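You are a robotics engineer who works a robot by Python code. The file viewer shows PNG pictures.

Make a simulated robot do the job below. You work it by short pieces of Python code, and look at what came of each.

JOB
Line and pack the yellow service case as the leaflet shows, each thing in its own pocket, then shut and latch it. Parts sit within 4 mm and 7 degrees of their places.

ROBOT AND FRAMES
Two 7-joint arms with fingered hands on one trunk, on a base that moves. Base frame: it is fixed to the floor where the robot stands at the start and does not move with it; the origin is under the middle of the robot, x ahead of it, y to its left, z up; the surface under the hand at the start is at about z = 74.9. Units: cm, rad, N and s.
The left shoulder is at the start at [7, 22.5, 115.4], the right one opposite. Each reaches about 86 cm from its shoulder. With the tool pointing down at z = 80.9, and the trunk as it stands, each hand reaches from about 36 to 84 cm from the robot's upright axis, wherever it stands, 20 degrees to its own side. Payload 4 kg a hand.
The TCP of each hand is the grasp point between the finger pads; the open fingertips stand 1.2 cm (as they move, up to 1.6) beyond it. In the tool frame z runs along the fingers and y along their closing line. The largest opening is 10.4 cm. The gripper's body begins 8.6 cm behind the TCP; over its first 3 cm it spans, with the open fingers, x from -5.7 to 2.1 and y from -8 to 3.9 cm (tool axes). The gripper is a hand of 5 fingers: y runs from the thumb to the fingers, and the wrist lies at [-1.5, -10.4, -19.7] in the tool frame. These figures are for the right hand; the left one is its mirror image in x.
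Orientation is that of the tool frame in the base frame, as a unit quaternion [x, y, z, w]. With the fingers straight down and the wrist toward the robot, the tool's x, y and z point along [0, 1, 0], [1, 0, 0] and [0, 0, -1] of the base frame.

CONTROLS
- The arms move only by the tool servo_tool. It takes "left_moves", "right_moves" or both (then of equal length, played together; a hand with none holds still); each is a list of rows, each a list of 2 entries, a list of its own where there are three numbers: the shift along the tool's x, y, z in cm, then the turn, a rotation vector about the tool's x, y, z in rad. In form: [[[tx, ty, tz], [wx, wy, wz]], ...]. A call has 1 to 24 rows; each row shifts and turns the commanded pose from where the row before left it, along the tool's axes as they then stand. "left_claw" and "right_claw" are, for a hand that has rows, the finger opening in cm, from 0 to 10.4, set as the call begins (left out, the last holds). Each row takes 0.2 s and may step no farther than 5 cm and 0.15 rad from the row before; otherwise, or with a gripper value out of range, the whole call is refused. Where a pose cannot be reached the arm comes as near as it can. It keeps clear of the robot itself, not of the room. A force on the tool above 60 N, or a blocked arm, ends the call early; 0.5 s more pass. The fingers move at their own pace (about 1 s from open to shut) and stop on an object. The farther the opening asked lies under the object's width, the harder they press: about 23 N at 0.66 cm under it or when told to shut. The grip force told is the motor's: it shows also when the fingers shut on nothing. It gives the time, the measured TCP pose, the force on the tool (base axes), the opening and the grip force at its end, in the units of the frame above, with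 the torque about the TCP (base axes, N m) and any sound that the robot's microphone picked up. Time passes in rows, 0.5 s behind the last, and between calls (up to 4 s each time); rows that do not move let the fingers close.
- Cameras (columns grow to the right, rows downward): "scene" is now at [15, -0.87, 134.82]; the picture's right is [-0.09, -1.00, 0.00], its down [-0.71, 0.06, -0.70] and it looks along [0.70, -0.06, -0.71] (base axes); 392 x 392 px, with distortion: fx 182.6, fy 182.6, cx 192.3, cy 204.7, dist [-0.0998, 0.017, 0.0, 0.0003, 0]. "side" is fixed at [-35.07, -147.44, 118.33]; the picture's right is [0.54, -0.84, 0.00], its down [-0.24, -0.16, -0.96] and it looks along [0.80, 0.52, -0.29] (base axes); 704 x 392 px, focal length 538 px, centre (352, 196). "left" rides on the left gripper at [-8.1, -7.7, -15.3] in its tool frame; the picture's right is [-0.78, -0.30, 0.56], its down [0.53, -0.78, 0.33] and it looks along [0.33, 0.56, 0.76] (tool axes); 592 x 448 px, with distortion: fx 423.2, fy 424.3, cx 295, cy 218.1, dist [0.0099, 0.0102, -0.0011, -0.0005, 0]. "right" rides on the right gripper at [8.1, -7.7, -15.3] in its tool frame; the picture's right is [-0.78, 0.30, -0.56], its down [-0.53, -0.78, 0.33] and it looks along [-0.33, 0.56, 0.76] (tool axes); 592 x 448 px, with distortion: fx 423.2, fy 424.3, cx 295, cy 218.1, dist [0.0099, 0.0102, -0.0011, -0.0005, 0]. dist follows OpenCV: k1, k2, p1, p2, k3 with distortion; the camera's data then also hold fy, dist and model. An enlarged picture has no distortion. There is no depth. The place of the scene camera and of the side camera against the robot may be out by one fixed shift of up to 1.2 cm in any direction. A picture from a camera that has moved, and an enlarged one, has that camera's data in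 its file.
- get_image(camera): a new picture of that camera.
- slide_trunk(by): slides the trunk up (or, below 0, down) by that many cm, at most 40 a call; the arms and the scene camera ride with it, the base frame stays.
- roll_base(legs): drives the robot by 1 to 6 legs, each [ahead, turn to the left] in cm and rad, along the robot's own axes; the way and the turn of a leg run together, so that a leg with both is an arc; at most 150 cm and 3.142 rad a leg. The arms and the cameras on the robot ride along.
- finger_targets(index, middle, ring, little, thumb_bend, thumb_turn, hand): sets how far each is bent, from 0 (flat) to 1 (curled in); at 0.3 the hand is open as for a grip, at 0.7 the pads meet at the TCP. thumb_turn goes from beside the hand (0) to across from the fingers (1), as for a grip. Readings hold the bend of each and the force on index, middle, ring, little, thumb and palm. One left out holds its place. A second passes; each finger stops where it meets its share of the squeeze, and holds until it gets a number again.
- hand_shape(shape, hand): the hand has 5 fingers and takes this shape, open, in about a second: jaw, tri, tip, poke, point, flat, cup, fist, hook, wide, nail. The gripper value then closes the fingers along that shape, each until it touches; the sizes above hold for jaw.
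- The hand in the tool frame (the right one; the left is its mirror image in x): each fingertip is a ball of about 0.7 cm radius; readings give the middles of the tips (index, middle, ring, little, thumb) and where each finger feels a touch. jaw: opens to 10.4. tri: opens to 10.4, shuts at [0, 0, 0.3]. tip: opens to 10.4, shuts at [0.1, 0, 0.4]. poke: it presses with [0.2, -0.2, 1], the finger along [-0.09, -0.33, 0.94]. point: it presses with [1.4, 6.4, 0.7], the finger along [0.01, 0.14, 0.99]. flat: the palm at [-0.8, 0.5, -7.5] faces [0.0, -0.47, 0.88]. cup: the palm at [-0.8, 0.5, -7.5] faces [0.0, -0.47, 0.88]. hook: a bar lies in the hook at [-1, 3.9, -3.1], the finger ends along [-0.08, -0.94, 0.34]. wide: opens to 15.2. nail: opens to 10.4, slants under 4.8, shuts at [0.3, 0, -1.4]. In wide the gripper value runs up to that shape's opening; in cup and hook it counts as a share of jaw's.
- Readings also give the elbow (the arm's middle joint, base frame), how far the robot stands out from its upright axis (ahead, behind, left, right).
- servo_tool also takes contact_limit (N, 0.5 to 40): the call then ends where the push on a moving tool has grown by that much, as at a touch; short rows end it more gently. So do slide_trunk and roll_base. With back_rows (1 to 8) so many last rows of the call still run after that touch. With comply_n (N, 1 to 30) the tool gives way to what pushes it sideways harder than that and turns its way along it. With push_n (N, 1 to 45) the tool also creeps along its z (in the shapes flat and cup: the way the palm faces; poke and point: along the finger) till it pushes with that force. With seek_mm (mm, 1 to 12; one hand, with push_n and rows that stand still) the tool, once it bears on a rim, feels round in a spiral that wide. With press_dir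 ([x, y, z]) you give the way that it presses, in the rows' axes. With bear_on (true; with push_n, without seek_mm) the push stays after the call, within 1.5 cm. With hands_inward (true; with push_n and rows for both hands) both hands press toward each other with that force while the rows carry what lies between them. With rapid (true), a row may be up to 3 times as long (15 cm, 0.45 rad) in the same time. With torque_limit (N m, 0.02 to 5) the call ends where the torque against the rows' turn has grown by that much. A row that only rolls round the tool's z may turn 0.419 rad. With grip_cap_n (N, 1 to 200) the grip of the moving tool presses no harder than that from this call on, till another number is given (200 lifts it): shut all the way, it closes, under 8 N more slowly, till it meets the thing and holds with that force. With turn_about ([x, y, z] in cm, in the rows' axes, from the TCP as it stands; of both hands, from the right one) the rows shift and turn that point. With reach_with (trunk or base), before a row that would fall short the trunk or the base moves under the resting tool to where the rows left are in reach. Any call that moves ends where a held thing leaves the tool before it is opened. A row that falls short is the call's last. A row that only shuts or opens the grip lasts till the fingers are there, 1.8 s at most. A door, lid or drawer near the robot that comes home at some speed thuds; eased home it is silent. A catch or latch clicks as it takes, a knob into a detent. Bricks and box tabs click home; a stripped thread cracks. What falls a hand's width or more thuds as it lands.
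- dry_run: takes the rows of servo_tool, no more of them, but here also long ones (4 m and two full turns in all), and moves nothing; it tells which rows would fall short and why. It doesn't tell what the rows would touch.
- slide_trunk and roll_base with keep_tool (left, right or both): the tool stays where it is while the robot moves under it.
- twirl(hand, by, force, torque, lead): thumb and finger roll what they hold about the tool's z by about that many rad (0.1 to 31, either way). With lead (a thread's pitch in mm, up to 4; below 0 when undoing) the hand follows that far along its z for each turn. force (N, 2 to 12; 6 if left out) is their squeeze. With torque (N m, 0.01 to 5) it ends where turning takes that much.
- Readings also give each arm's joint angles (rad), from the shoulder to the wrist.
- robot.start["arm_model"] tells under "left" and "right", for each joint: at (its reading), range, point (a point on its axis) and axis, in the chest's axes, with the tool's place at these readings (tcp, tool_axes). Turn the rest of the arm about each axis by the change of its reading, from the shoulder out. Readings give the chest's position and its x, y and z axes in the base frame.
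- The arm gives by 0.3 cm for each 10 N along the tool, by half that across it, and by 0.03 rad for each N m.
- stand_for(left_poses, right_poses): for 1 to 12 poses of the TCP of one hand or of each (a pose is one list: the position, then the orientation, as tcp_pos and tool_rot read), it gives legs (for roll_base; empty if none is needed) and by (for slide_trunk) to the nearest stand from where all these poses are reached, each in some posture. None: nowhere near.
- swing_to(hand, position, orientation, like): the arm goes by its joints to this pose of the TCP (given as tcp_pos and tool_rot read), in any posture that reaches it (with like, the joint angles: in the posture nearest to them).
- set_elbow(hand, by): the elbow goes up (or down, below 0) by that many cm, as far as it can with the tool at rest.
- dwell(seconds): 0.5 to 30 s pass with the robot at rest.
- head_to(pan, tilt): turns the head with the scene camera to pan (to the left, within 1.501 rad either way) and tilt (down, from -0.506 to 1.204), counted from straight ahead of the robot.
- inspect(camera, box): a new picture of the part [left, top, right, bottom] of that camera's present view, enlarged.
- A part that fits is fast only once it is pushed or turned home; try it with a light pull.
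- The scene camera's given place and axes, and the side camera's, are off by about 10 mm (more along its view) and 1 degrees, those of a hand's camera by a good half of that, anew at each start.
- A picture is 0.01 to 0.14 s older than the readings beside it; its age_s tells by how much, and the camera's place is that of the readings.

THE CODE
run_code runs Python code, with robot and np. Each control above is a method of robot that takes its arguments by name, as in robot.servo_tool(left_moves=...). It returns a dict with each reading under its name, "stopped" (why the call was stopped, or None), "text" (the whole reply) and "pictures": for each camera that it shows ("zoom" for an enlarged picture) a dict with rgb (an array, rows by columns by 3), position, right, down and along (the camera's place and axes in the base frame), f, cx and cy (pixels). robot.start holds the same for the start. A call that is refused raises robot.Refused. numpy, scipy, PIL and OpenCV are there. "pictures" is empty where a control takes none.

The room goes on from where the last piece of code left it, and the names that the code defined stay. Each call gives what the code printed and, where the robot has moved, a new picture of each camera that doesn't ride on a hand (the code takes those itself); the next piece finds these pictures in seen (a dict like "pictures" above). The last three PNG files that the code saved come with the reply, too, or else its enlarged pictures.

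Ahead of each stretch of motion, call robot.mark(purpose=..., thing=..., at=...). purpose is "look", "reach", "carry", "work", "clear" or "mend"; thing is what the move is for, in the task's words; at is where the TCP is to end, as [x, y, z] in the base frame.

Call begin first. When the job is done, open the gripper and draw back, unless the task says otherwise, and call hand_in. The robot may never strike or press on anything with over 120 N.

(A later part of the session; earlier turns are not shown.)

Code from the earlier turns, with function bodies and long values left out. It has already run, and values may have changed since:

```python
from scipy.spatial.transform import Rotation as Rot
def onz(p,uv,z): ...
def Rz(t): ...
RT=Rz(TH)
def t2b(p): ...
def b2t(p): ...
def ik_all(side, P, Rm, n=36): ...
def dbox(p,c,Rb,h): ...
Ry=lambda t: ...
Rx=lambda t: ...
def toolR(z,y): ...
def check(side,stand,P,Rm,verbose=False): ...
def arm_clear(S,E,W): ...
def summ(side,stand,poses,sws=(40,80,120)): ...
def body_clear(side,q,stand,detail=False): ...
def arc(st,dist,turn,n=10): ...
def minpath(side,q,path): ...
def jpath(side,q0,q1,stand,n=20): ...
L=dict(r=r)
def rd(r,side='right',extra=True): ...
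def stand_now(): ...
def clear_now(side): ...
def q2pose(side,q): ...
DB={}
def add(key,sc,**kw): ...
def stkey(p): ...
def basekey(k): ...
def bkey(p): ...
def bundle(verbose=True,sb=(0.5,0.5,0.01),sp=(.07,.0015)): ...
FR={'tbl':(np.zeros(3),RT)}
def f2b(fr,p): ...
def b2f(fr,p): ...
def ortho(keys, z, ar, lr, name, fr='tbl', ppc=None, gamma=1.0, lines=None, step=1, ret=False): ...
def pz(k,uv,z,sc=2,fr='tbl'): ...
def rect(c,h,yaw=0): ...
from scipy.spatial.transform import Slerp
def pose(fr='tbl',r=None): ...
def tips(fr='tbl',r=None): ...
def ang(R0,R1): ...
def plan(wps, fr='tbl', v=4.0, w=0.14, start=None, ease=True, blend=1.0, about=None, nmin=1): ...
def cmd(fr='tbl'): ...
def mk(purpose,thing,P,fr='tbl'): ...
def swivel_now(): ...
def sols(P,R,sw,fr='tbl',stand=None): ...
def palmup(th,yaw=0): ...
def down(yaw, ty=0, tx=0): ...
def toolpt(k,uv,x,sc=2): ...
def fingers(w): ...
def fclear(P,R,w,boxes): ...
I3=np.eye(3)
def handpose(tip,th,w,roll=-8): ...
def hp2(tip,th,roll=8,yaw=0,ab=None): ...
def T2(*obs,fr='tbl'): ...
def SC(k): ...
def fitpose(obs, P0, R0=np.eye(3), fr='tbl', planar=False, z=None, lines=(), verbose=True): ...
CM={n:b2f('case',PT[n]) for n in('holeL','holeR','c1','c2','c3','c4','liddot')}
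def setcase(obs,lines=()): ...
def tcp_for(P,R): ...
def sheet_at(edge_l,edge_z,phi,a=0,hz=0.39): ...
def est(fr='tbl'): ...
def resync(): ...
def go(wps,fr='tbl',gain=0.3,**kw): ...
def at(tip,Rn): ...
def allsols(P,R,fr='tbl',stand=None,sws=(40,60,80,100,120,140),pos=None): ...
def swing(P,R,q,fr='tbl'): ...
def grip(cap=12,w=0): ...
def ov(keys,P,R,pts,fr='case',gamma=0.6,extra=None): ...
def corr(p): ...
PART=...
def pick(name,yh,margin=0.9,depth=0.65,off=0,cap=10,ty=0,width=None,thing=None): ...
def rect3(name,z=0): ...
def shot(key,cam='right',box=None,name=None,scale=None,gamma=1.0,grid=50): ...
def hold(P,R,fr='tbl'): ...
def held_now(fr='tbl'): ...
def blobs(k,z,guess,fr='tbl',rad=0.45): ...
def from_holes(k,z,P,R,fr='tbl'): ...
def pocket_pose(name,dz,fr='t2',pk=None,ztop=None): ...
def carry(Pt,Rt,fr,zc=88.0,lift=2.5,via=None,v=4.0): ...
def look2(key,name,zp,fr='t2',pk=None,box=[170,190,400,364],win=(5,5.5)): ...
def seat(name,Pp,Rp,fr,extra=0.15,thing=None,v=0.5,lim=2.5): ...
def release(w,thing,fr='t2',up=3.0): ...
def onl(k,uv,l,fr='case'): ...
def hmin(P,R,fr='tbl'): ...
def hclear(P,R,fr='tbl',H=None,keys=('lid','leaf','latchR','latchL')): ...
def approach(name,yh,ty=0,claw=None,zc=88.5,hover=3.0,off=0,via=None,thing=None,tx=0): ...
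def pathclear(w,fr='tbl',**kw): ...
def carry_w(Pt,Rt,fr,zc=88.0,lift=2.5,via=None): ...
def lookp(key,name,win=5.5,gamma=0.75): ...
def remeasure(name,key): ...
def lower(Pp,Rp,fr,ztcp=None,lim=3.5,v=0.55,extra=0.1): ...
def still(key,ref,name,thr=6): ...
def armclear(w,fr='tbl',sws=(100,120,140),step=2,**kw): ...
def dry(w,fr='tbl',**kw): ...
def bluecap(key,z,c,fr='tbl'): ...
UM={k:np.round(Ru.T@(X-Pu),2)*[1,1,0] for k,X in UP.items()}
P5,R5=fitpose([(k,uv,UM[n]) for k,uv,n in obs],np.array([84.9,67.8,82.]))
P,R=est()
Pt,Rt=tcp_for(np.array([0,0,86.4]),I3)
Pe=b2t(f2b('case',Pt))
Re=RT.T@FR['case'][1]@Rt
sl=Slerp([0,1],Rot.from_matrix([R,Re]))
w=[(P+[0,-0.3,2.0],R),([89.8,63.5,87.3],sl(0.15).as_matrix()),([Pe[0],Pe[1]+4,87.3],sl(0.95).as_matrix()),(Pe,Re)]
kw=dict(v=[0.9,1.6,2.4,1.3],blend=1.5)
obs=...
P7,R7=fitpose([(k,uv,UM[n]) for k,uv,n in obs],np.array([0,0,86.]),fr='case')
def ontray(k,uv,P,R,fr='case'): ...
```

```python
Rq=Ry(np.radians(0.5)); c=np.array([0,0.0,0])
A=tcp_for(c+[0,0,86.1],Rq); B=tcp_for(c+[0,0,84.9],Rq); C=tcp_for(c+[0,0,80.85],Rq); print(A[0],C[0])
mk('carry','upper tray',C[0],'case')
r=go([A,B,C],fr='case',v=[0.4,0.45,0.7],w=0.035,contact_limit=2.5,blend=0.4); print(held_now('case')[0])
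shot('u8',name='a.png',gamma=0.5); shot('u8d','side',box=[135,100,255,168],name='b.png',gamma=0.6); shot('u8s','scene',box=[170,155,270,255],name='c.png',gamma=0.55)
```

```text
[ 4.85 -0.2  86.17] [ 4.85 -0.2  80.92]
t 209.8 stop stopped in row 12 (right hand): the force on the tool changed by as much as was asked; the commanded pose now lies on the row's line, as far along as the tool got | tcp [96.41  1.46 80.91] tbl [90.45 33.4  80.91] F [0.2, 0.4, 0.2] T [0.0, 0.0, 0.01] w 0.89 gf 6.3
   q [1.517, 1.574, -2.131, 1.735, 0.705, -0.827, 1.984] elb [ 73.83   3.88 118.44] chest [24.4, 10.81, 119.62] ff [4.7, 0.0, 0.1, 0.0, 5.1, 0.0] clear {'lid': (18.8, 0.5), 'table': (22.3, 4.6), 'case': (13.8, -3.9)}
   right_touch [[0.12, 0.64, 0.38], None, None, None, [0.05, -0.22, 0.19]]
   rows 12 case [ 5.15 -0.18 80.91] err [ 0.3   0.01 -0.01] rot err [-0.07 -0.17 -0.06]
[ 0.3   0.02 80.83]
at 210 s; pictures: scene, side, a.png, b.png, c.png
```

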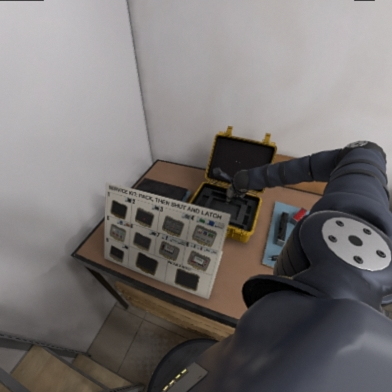

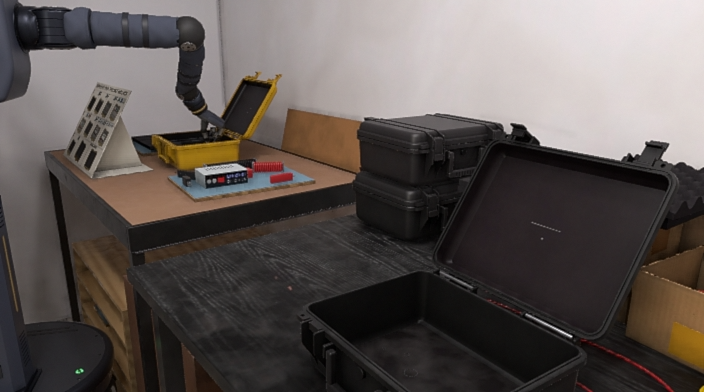

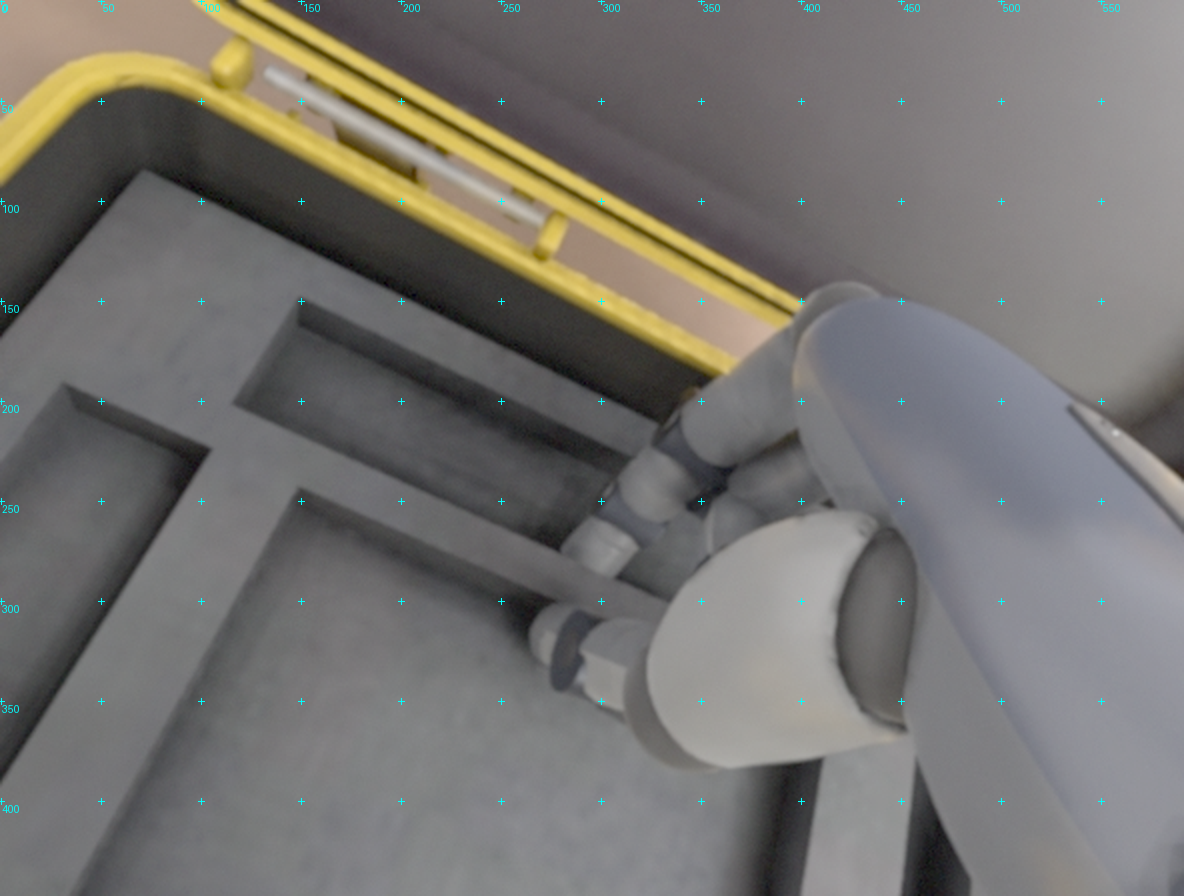

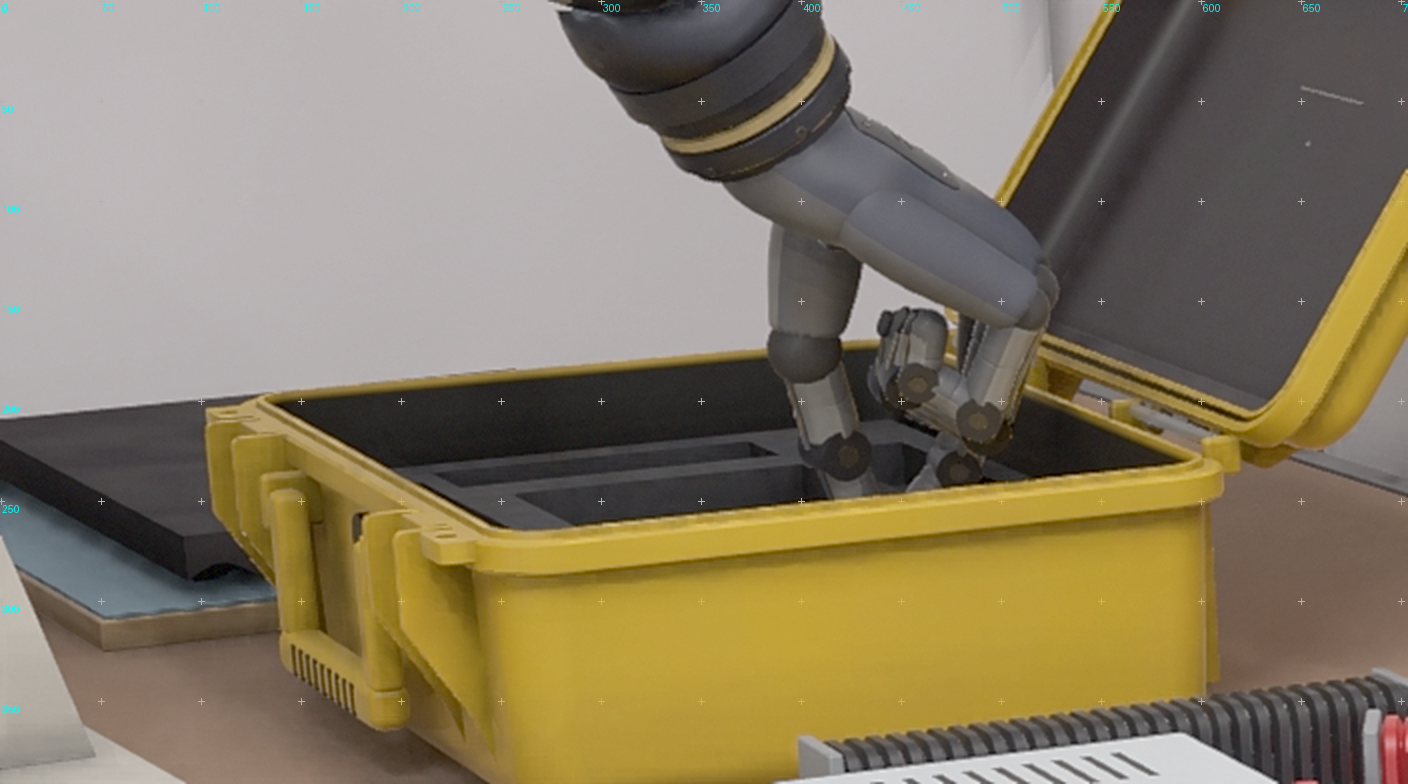

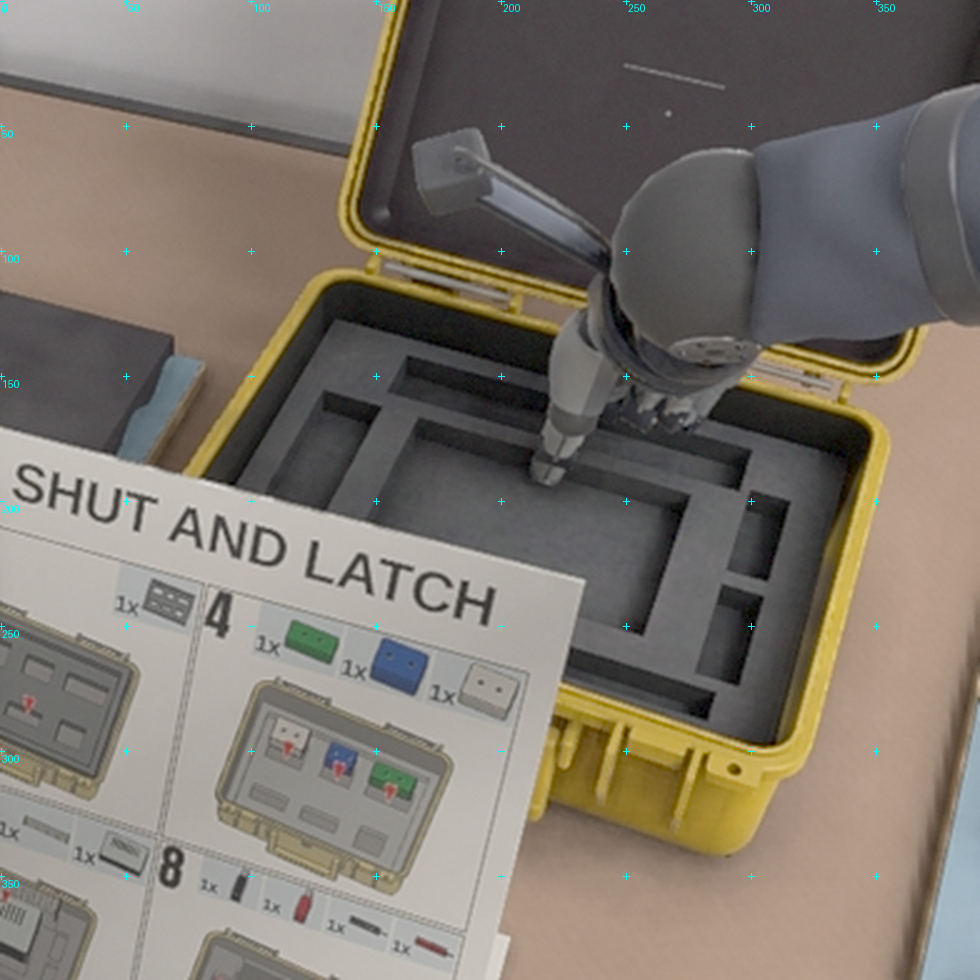

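```python
obs=[('u8',(145,168),'oBL'),('u8',(299,295),'fBL'),('u8',(231,403),'fFL'),('u8',(64,381),'lBL'),('u8',(211,448),'lBR'),('u8',(299,486),'pBL'),
('u8s',(335,320),'oBL'),('u8s',(847,458),'oBR'),('u8s',(753,451),'fBR'),('u8s',(691,495),'pBR'),('u8s',(323,391),'lBL'),('u8s',(416,419),'pBL'),('u8s',(791,501),'u1BR'),('u8s',(644,635),'pFR'),('u8s',(741,686),'u2FR'),('u8s',(708,720),'q2FR'),
('u8d',(752,443),'lBL'),('u8d',(514,493),'pFL'),('u8d',(803,464),'pBL')]
P8,R8=fitpose([(k,uv,UM[n]) for k,uv,n in obs],np.array([0,0,81.]),fr='case')
print('t2 in case',b2f('case',FR['t2'][0]),np.degrees(Rot.from_matrix(FR['case'][1].T@FR['t2'][1]).as_rotvec()))
print('case check',T2(('u8s',(735,769)),('u8d',(444,530)),fr='case'),T2(('u8s',(668,113)),('u8d',(1308,143)),fr='case'), pz('u8',(233,60),83.5,2,'case'),pz('u8',(553,230),83.5,2,'case'),CM['lugA'],CM['lugB'])
```

```text
fit [ 0.2  -0.09 80.87] rot [0.14 0.1  0.78] res [-0.06 -0.07  0.34  1.34  1.01  0.69 -0.52  0.84 -1.    1.03 -0.47 -0.43  0.75 -1.    0.07  0.64 -0.99 -0.71 -0.97 -0.72  0.72 -1.04  1.09 -1.71 -0.42 -0.01
  0.03 -0.46 -0.72 -0.53 -0.94 -0.26 -0.15 -0.86  1.98  0.36  0.85 -0.03]
t2 in case [-0.01  0.2   0.  ] [0.   0.   0.08]
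case check (array([-11.6 , -11.99,  83.45]), [0.03, 0.03]) (array([19.65, -0.01, 90.77]), [0.01, 0.01]) [11.61 11.73 83.5 ] [11.77  4.24 83.5 ] [11.68 11.81 83.4 ] [11.92  4.37 83.4 ]
at 210 s; pictures: none, as the robot has not moved
```

```python
hold(P8,R8,'case'); Pt,Rt=tcp_for(np.array([-0.02,-0.03,P8[2]+0.03]),Rz(np.radians(-0.9))@R8)
go([(Pt,Rt)],fr='case',v=0.15,w=0.01,quiet=True)
release(2.2,'upper tray',fr='case',up=4.5)
shot('u9',name='a.png',gamma=0.5); shot('u9s','scene',box=[170,155,270,255],name='c.png',gamma=0.55); shot('u9d','side',box=[135,100,255,168],name='b.png',gamma=0.6)
```

```text
t 210.5 stop None | tcp [96.08  1.56 80.88] tbl [90.11 33.39 80.88] F [-0.6, -0.2, 0.2] T [-0.03, 0.0, -0.04] w 0.88 gf 7.0
   right_touch [[0.11, 0.72, 0.36], None, None, None, [0.01, -0.32, 0.2]]
   rows 3 case [ 4.81 -0.22 80.88] err [-0.12 -0.02 -0.06] rot err [ 0.02 -0.1   0.38]
t 212.7 stop None | tcp [95.98  1.57 85.36] tbl [90.01 33.36 85.36] F [-0.2, -0.6, 1.4] T [0.04, -0.02, 0.03] w 2.12 gf 0.1
   rows 6 case [ 4.71 -0.25 85.36] err [-0.18 -0.05 -0.06] rot err [ 0.01 -0.07  0.26]
at 213 s; pictures: scene, side, a.png, c.png, b.png
```

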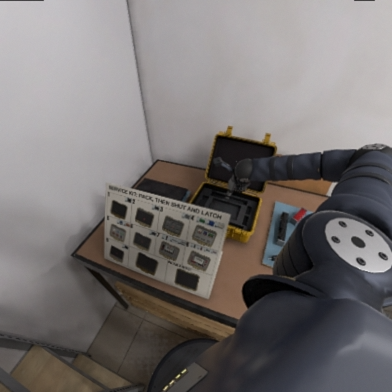

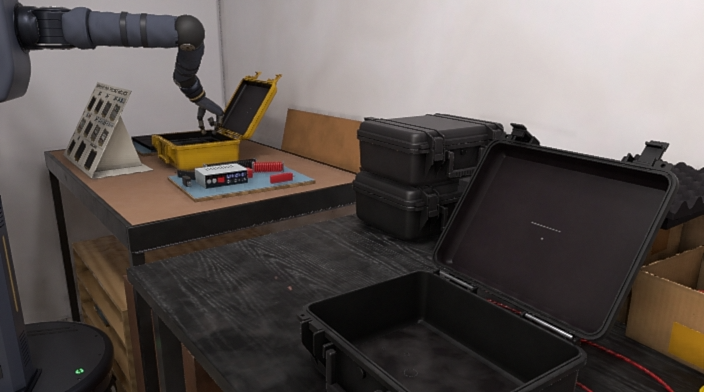

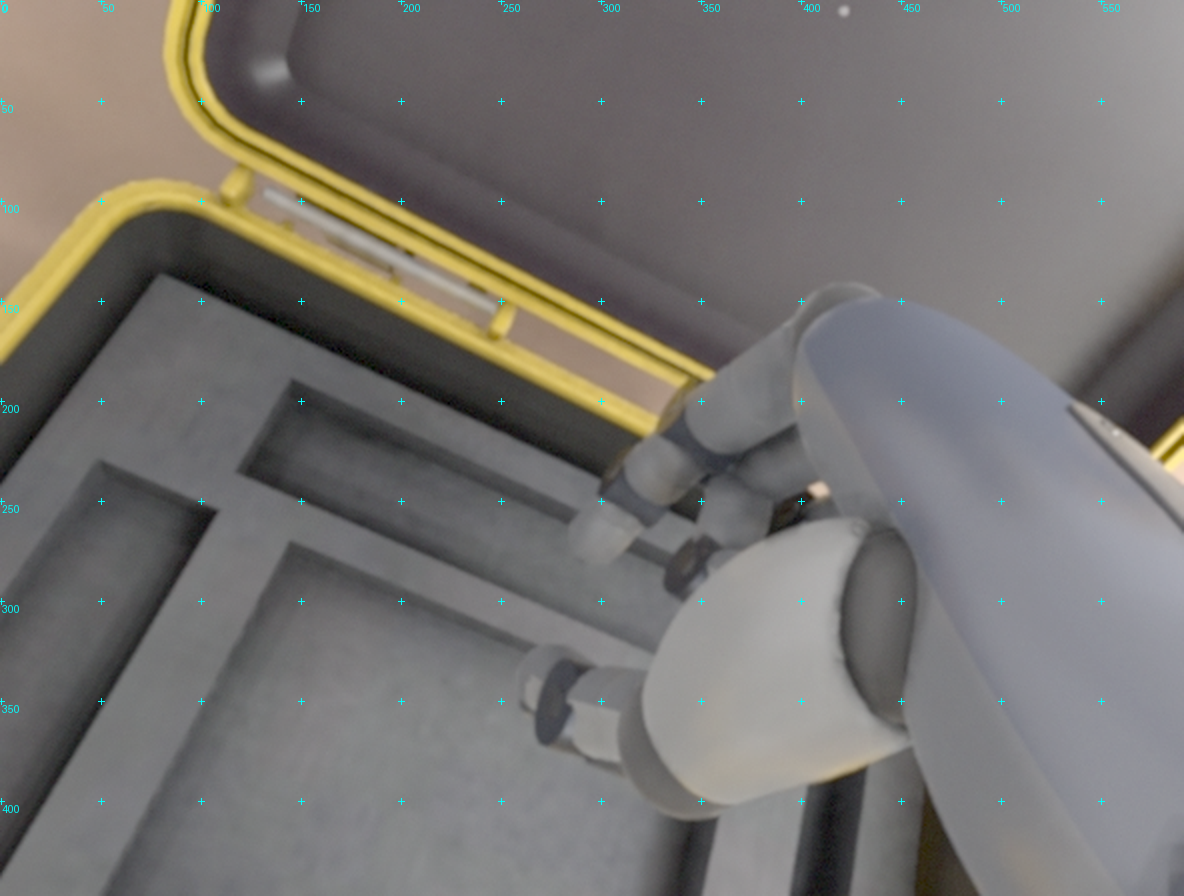

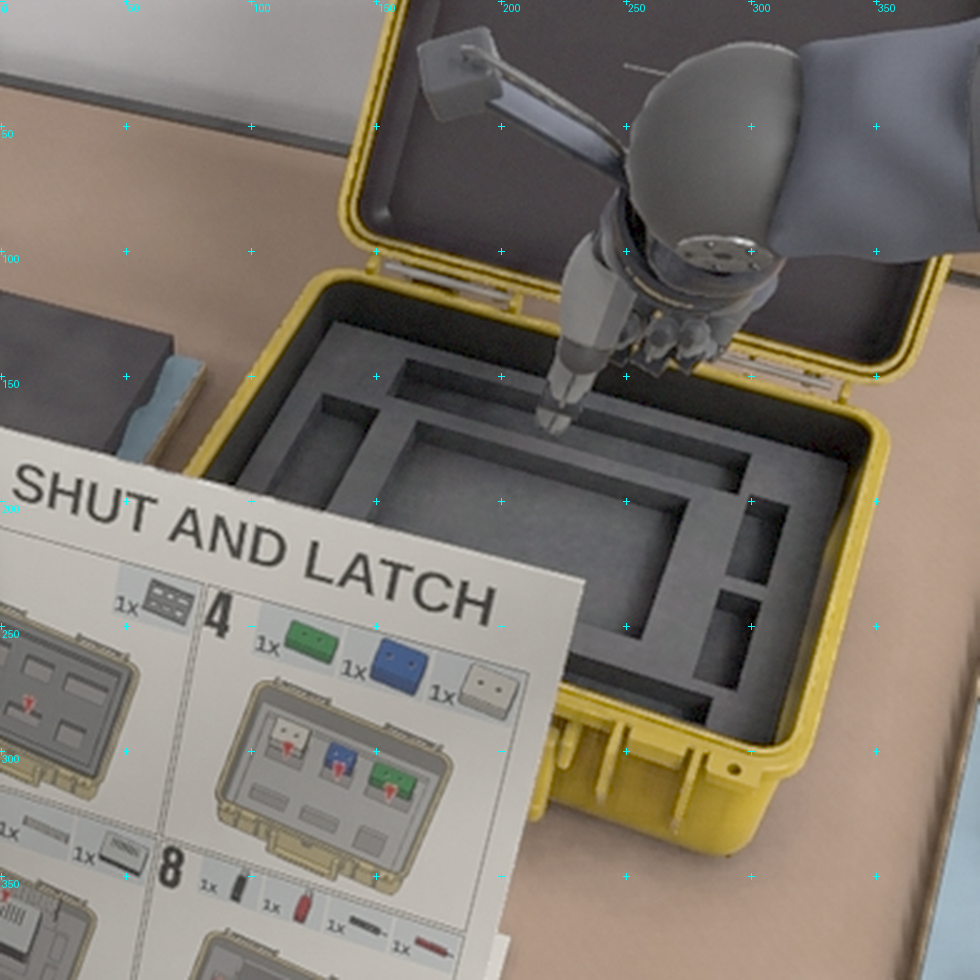

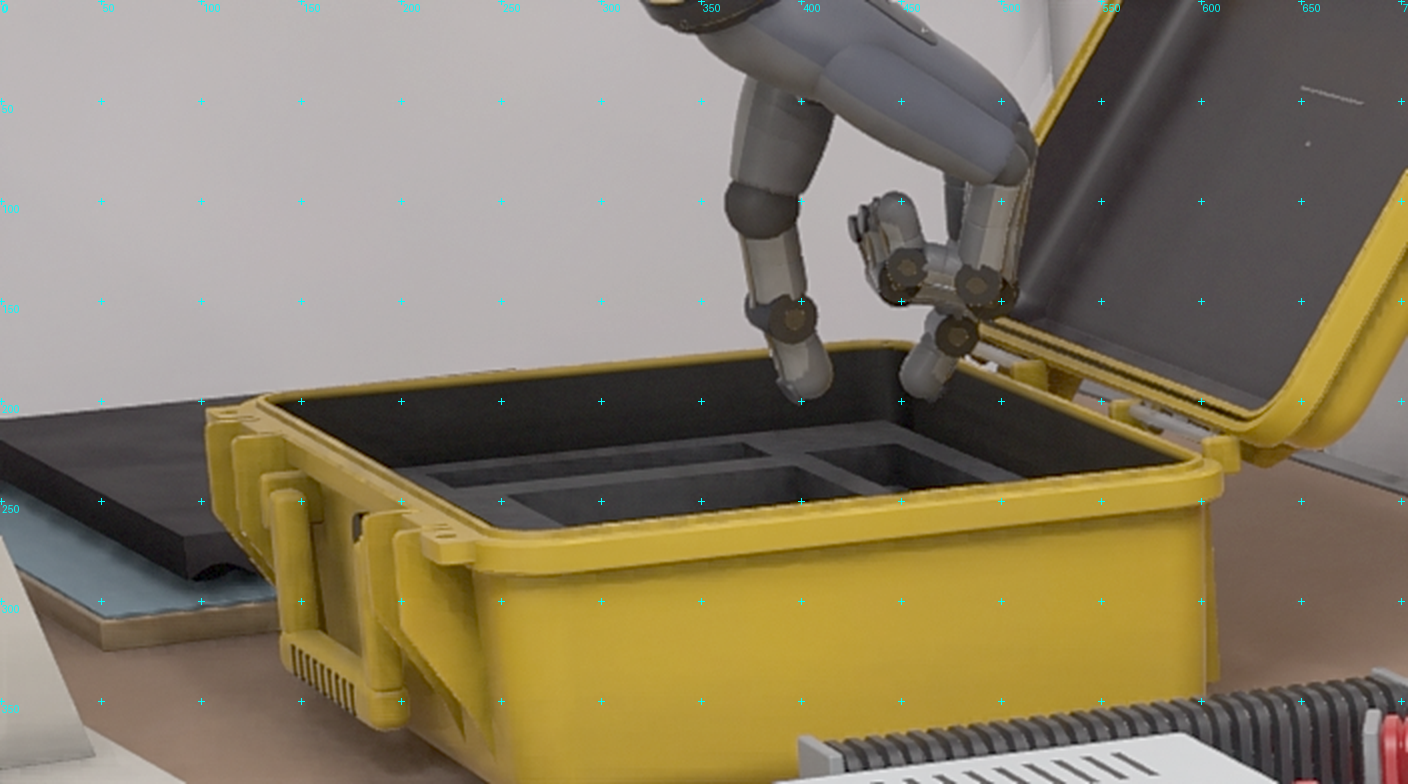

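```python
obs=[('u9',(161,272),'oBL'),('u9',(292,378),'fBL'),('u9',(236,472),'fFL'),('u9',(100,459),'lBL'),('u9',(218,511),'lBR'),('u9',(288,540),'pBL'),
('u9s',(335,321),'oBL'),('u9s',(846,463),'oBR'),('u9s',(751,455),'fBR'),('u9s',(689,499),'pBR'),('u9s',(322,394),'lBL'),('u9s',(415,421),'pBL'),('u9s',(789,505),'u1BR'),('u9s',(641,639),'pFR'),('u9s',(738,690),'u2FR'),
('u9d',(745,443),'lBL'),('u9d',(507,495),'pFL'),('u9d',(796,465),'pBL')]
P9,R9=fitpose([(k,uv,UM[n]) for k,uv,n in obs],np.array([0,0,80.87]),fr='case',planar=True,z='free')
FR['t3']=(f2b('case',[P9[0],P9[1],0]),FR['case'][1]@R9); ZT3=80.87
PK3={'black':(7.15,0,3.04,17.15),'psu':(0.0,-0.03,9.2,13.2),'red':(-0.5,9.9,10.1,3.0),'usbR':(3.3,-10.05,5.4,1.76),'usbK':(-3.0,-10.07,5.3,1.76),'probeK':(-7.2,-5.55,1.5,9.25),'probeR':(-7.2,5.4,1.5,9.25)}
ortho(['u7s'],86.1,(-12,12),(-15,15),'c.png','case',gamma=0.5,step=2)
shot('m1','scene',box=[255,195,325,275],name='a.png',gamma=0.7)
shot('m1d','side',box=[165,135,315,205],name='b.png')
```

```text
fit [-0.03 -0.04 80.87] rot [0.   0.   0.15] res [ 0.44  1.22 -0.83  1.48 -0.45  1.09 -1.27  0.77 -1.2   1.11  0.23  0.33  0.86 -0.87  0.48  0.41 -0.36 -0.76 -0.78 -0.84  0.74 -1.67  1.   -1.72 -0.05  0.11
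 -0.44 -0.48 -1.34 -0.22  1.69 -0.47  2.37 -0.34  1.85 -0.23]
at 213 s; pictures: c.png, a.png, b.png
```

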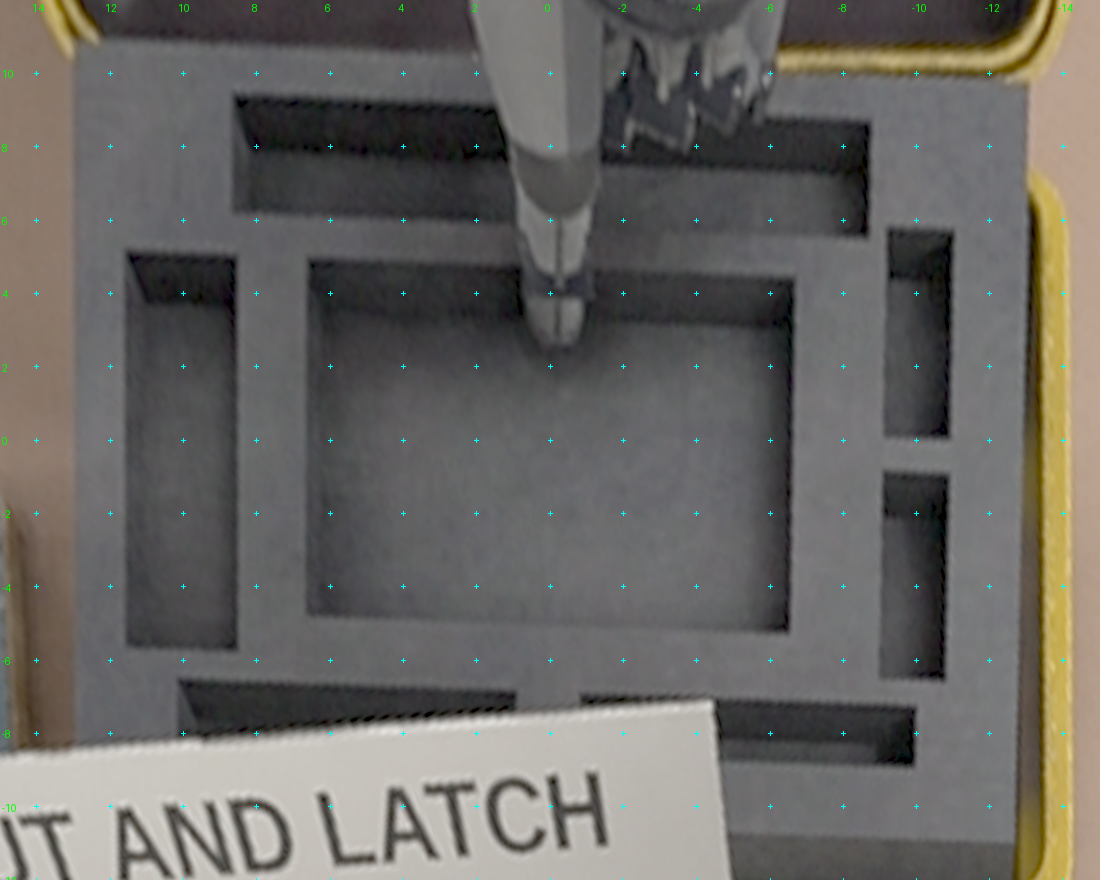

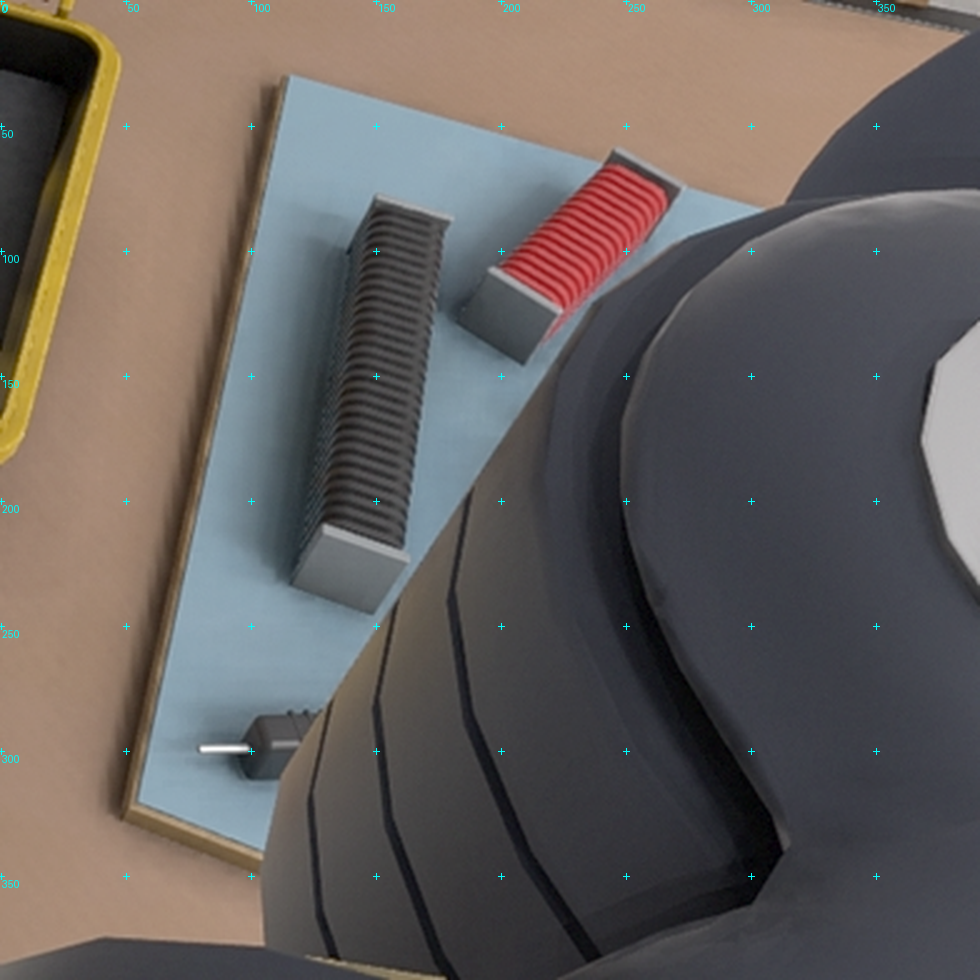

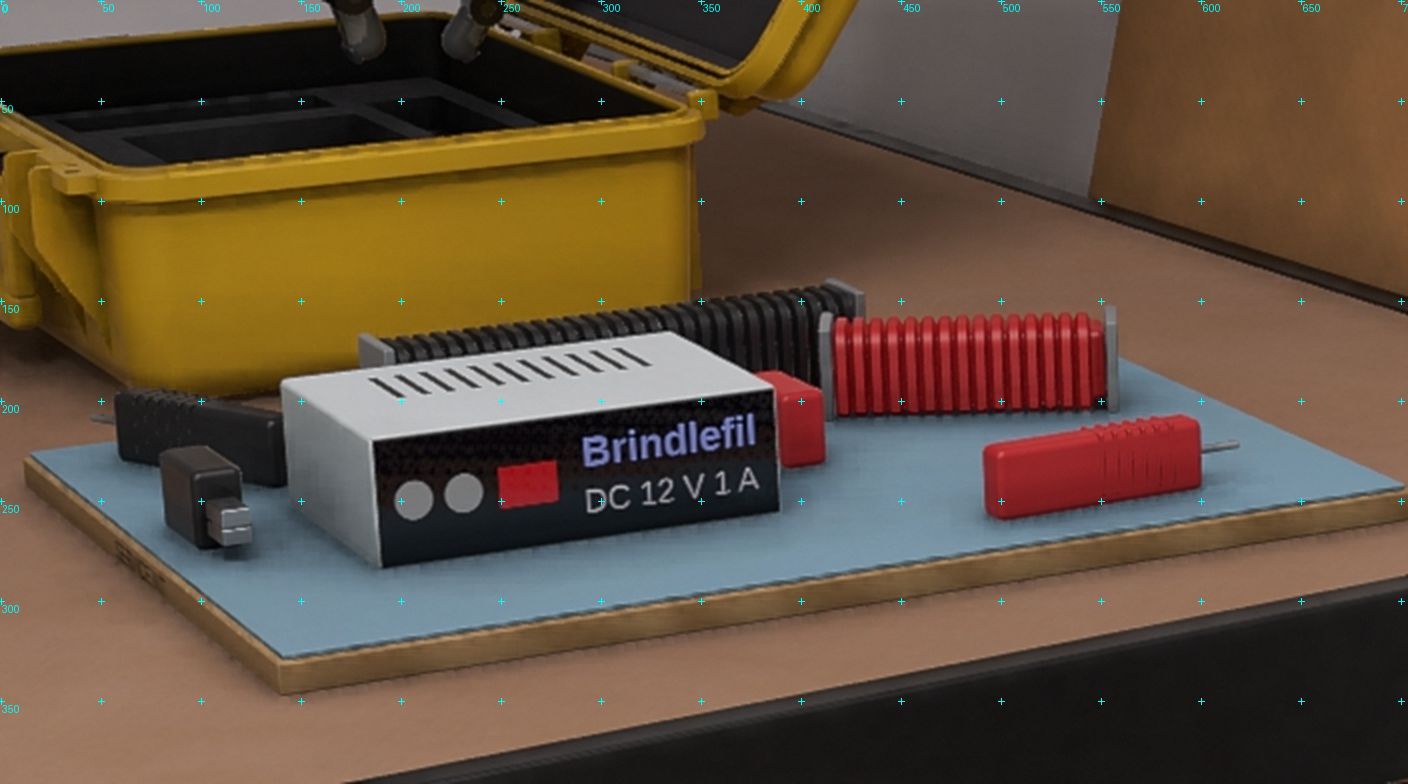

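```python
print(T2(('m1',(614,149)),('m1d',(1111,306))),T2(('m1',(685,187)),('m1d',(1115,315))),T2(('m1',(377,194)),('m1d',(833,279))),T2(('m1',(454,218)),('m1d',(864,294))),T2(('m1',(324,526)),('m1d',(359,336))))
for nm,pts in {'red':[(488,270),(562,313),(685,187),(614,149)],'black':[(324,526),(408,561),(454,218),(377,194)]}.items():
    X=np.array([pz('m1',uv,79.15,2.5) for uv in pts]); c=X.mean(0); d=(X[2]+X[3]-X[0]-X[1])/2; wv=(X[0]+X[3]-X[1]-X[2])/2
    PART[nm]={'c':tuple(c[:2]),'hd':float(np.degrees(np.arctan2(d[1],d[0]))),'L':float(np.linalg.norm(d)),'W':float(np.linalg.norm(wv)),'top':79.0}; print(nm,PART[nm])
p=PART['red']; w=approach('red',p['hd']+90,0,via=(90,14),hover=4.0,thing='red coil'); kw=dict(v=[2.5,4.2,4.2,2.5],blend=0.8); print(pathclear(w,**kw)); armclear(w,sws=(60,100,120,140,160),step=3,**kw); dry(w,**kw)
for y in (86,-94): print(y); allsols(np.array([-0.5,9.9,82.5]),down(y),'t3',sws=(60,80,100,120,140,160))
```

```text
(array([100.63,  -0.13,  78.98]), [0.02, 0.02]) (array([99.32, -2.53, 79.18]), [0.13, 0.13]) (array([94.53,  8.55, 79.21]), [0.01, 0.01]) (array([94.29,  5.8 , 79.19]), [0.01, 0.01]) (array([77.85,  9.89, 79.27]), [0.1, 0.1])
red {'c': (95.57548782838806, 1.056985307900418), 'hd': -28.86635739959673, 'L': 9.598461942739046, 'W': 2.7563847660747984, 'top': 79.0}
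black {'c': (86.15122696111357, 7.834781614202683), 'hd': -4.642213520530198, 'L': 16.662682978258815, 'W': 2.710336501450521, 'top': 79.0}
(12, {'lid': (2.6, 1), 'leaf': (14.9, 6), 'latchR': (15.3, 5), 'latchL': (19.7, 5)})
   ([90.0, 33.0, 85.0], {60: (11.0, 1.28), 100: (13.1, 1.76), 120: (13.4, 2.01), 140: (13.5, 2.31), 160: (13.5, 2.74)})
   ([89.0, 27.0, 88.0], {60: (14.8, 0.95), 100: (15.6, 1.44), 120: (15.6, 1.72), 140: (15.6, 2.12), 160: (15.6, 2.78)})
   ([90.0, 15.0, 88.0], {60: (21.5, 0.17), 100: (23.5, 0.45), 120: (23.5, 0.59), 140: (23.5, 0.93), 160: (23.5, -2.53)})
   ([94.0, 6.0, 87.0], {60: (22.6, -0.68), 100: (23.5, -0.76), 120: (23.5, -0.99), 160: (23.4, -1.89)})
   ([96.0, 1.0, 83.0], {60: (22.1, -1.15), 100: (23.2, -1.28), 120: (23.3, -1.45), 160: (23.0, -1.95)})
   ([96.0, 1.0, 83.0], {60: (22.1, -1.15), 100: (23.2, -1.28), 120: (23.3, -1.45), 160: (23.0, -1.95)})
12 every row is in reach
right fingertips at the last pose, as now bent (base frame): [[91.8, -29.4, 83.0], [90.6, -31.6, 88.1], [91.5, -33.0, 88.9], [92.2, -34.0, 89.6], [88.9, -32.0, 83.1]]
86
[-0.5  9.9 82.5] d=49.3
     60 11.1 [ 0.03  0.96  0.1   1.51  1.21 -1.06 -0.45]
     60 11.1 [ 0.03  0.96  0.1   1.51 -1.93  1.06  2.69]
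     80 13.0 [ 0.04  1.19 -0.17  1.51  1.42 -0.82 -0.37]
     80 13.0 [ 0.04  1.19 -0.17  1.51 -1.73  0.82  2.77]
     100 14.5 [ 0.45  1.4  -0.83  1.51  1.65 -0.57 -0.36]
     100 14.5 [ 0.45  1.4  -0.83  1.51 -1.49  0.57  2.78]
     120 15.3 [ 1.82  1.38 -2.44  1.51  2.04 -0.34 -0.51]
     120 15.3 [ 1.82  1.38 -2.44  1.51 -1.1   0.34  2.63]
     140 15.3 [-1.    1.98  0.13  1.51 -0.07  0.19  1.83]
     160 15.3 [-1.    2.21 -0.13  1.51 -2.09 -0.32 -2.21]
     160 15.3 [-1.    2.21 -0.13  1.51  1.05  0.32  0.93]
-94
[-0.5  9.9 82.5] d=60.0
     100 7.6 [ 1.28  0.81 -1.63  0.85  1.45 -1.86  2.9 ]
     100 7.6 [ 1.28  0.81 -1.63  0.85 -1.69  1.86 -0.24]
     120 9.9 [ 1.47  0.77 -2.09  0.85  1.76 -1.71  2.9 ]
     120 9.9 [ 1.47  0.77 -2.09  0.85 -1.38  1.71 -0.24]
     140 11.8 [ 1.6   0.68 -2.5   0.85  2.08 -1.57  2.85]
     140 11.8 [ 1.6   0.68 -2.5   0.85 -1.06  1.57 -0.29]
at 213 s; pictures: scene, side
```

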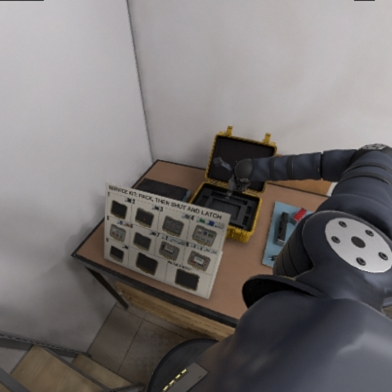

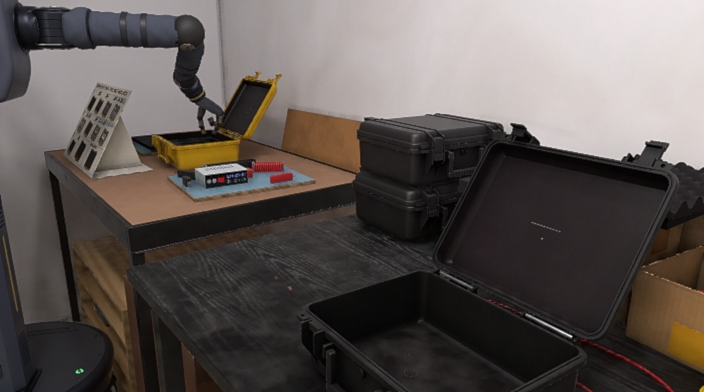

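```python
mk('reach','red coil',[95.6,1.05,78.5]); go(w,claw=3.7,**kw); print(swivel_now()); lookp('c1','red',win=6.5)
ortho('c1',79.15,(89,102),(-5.5,7.5),'b.png',ppc=75,gamma=0.75,lines=[rect(p['c'],np.array([p['L'],p['W']])/2,p['hd'])])
```

```text
t 215.6 stop None | tcp [ 90.26 -30.93  83.22] tbl [95.41  0.81 83.22] F [0.1, -0.3, 0.1] T [0.04, -0.01, 0.01] w 3.49 gf 0.1
   q [1.941, 2.19, -2.101, 1.068, 2.133, -0.972, -1.25] elb [ 61.91 -10.18 112.11] chest [24.5, 10.68, 119.56] ff [0.0, 0.0, 0.0, 0.0, 0.0, 0.1] clear {'table': (24.6, 7.2)}
   rows 12 tbl [95.41  0.81 83.22] err [-0.17 -0.25 -0.11] rot err [ 0.23 -0.02  0.11]
(95.0956822378493, 57.13315294573972)
at 216 s; pictures: scene, side, a.png, b.png
```

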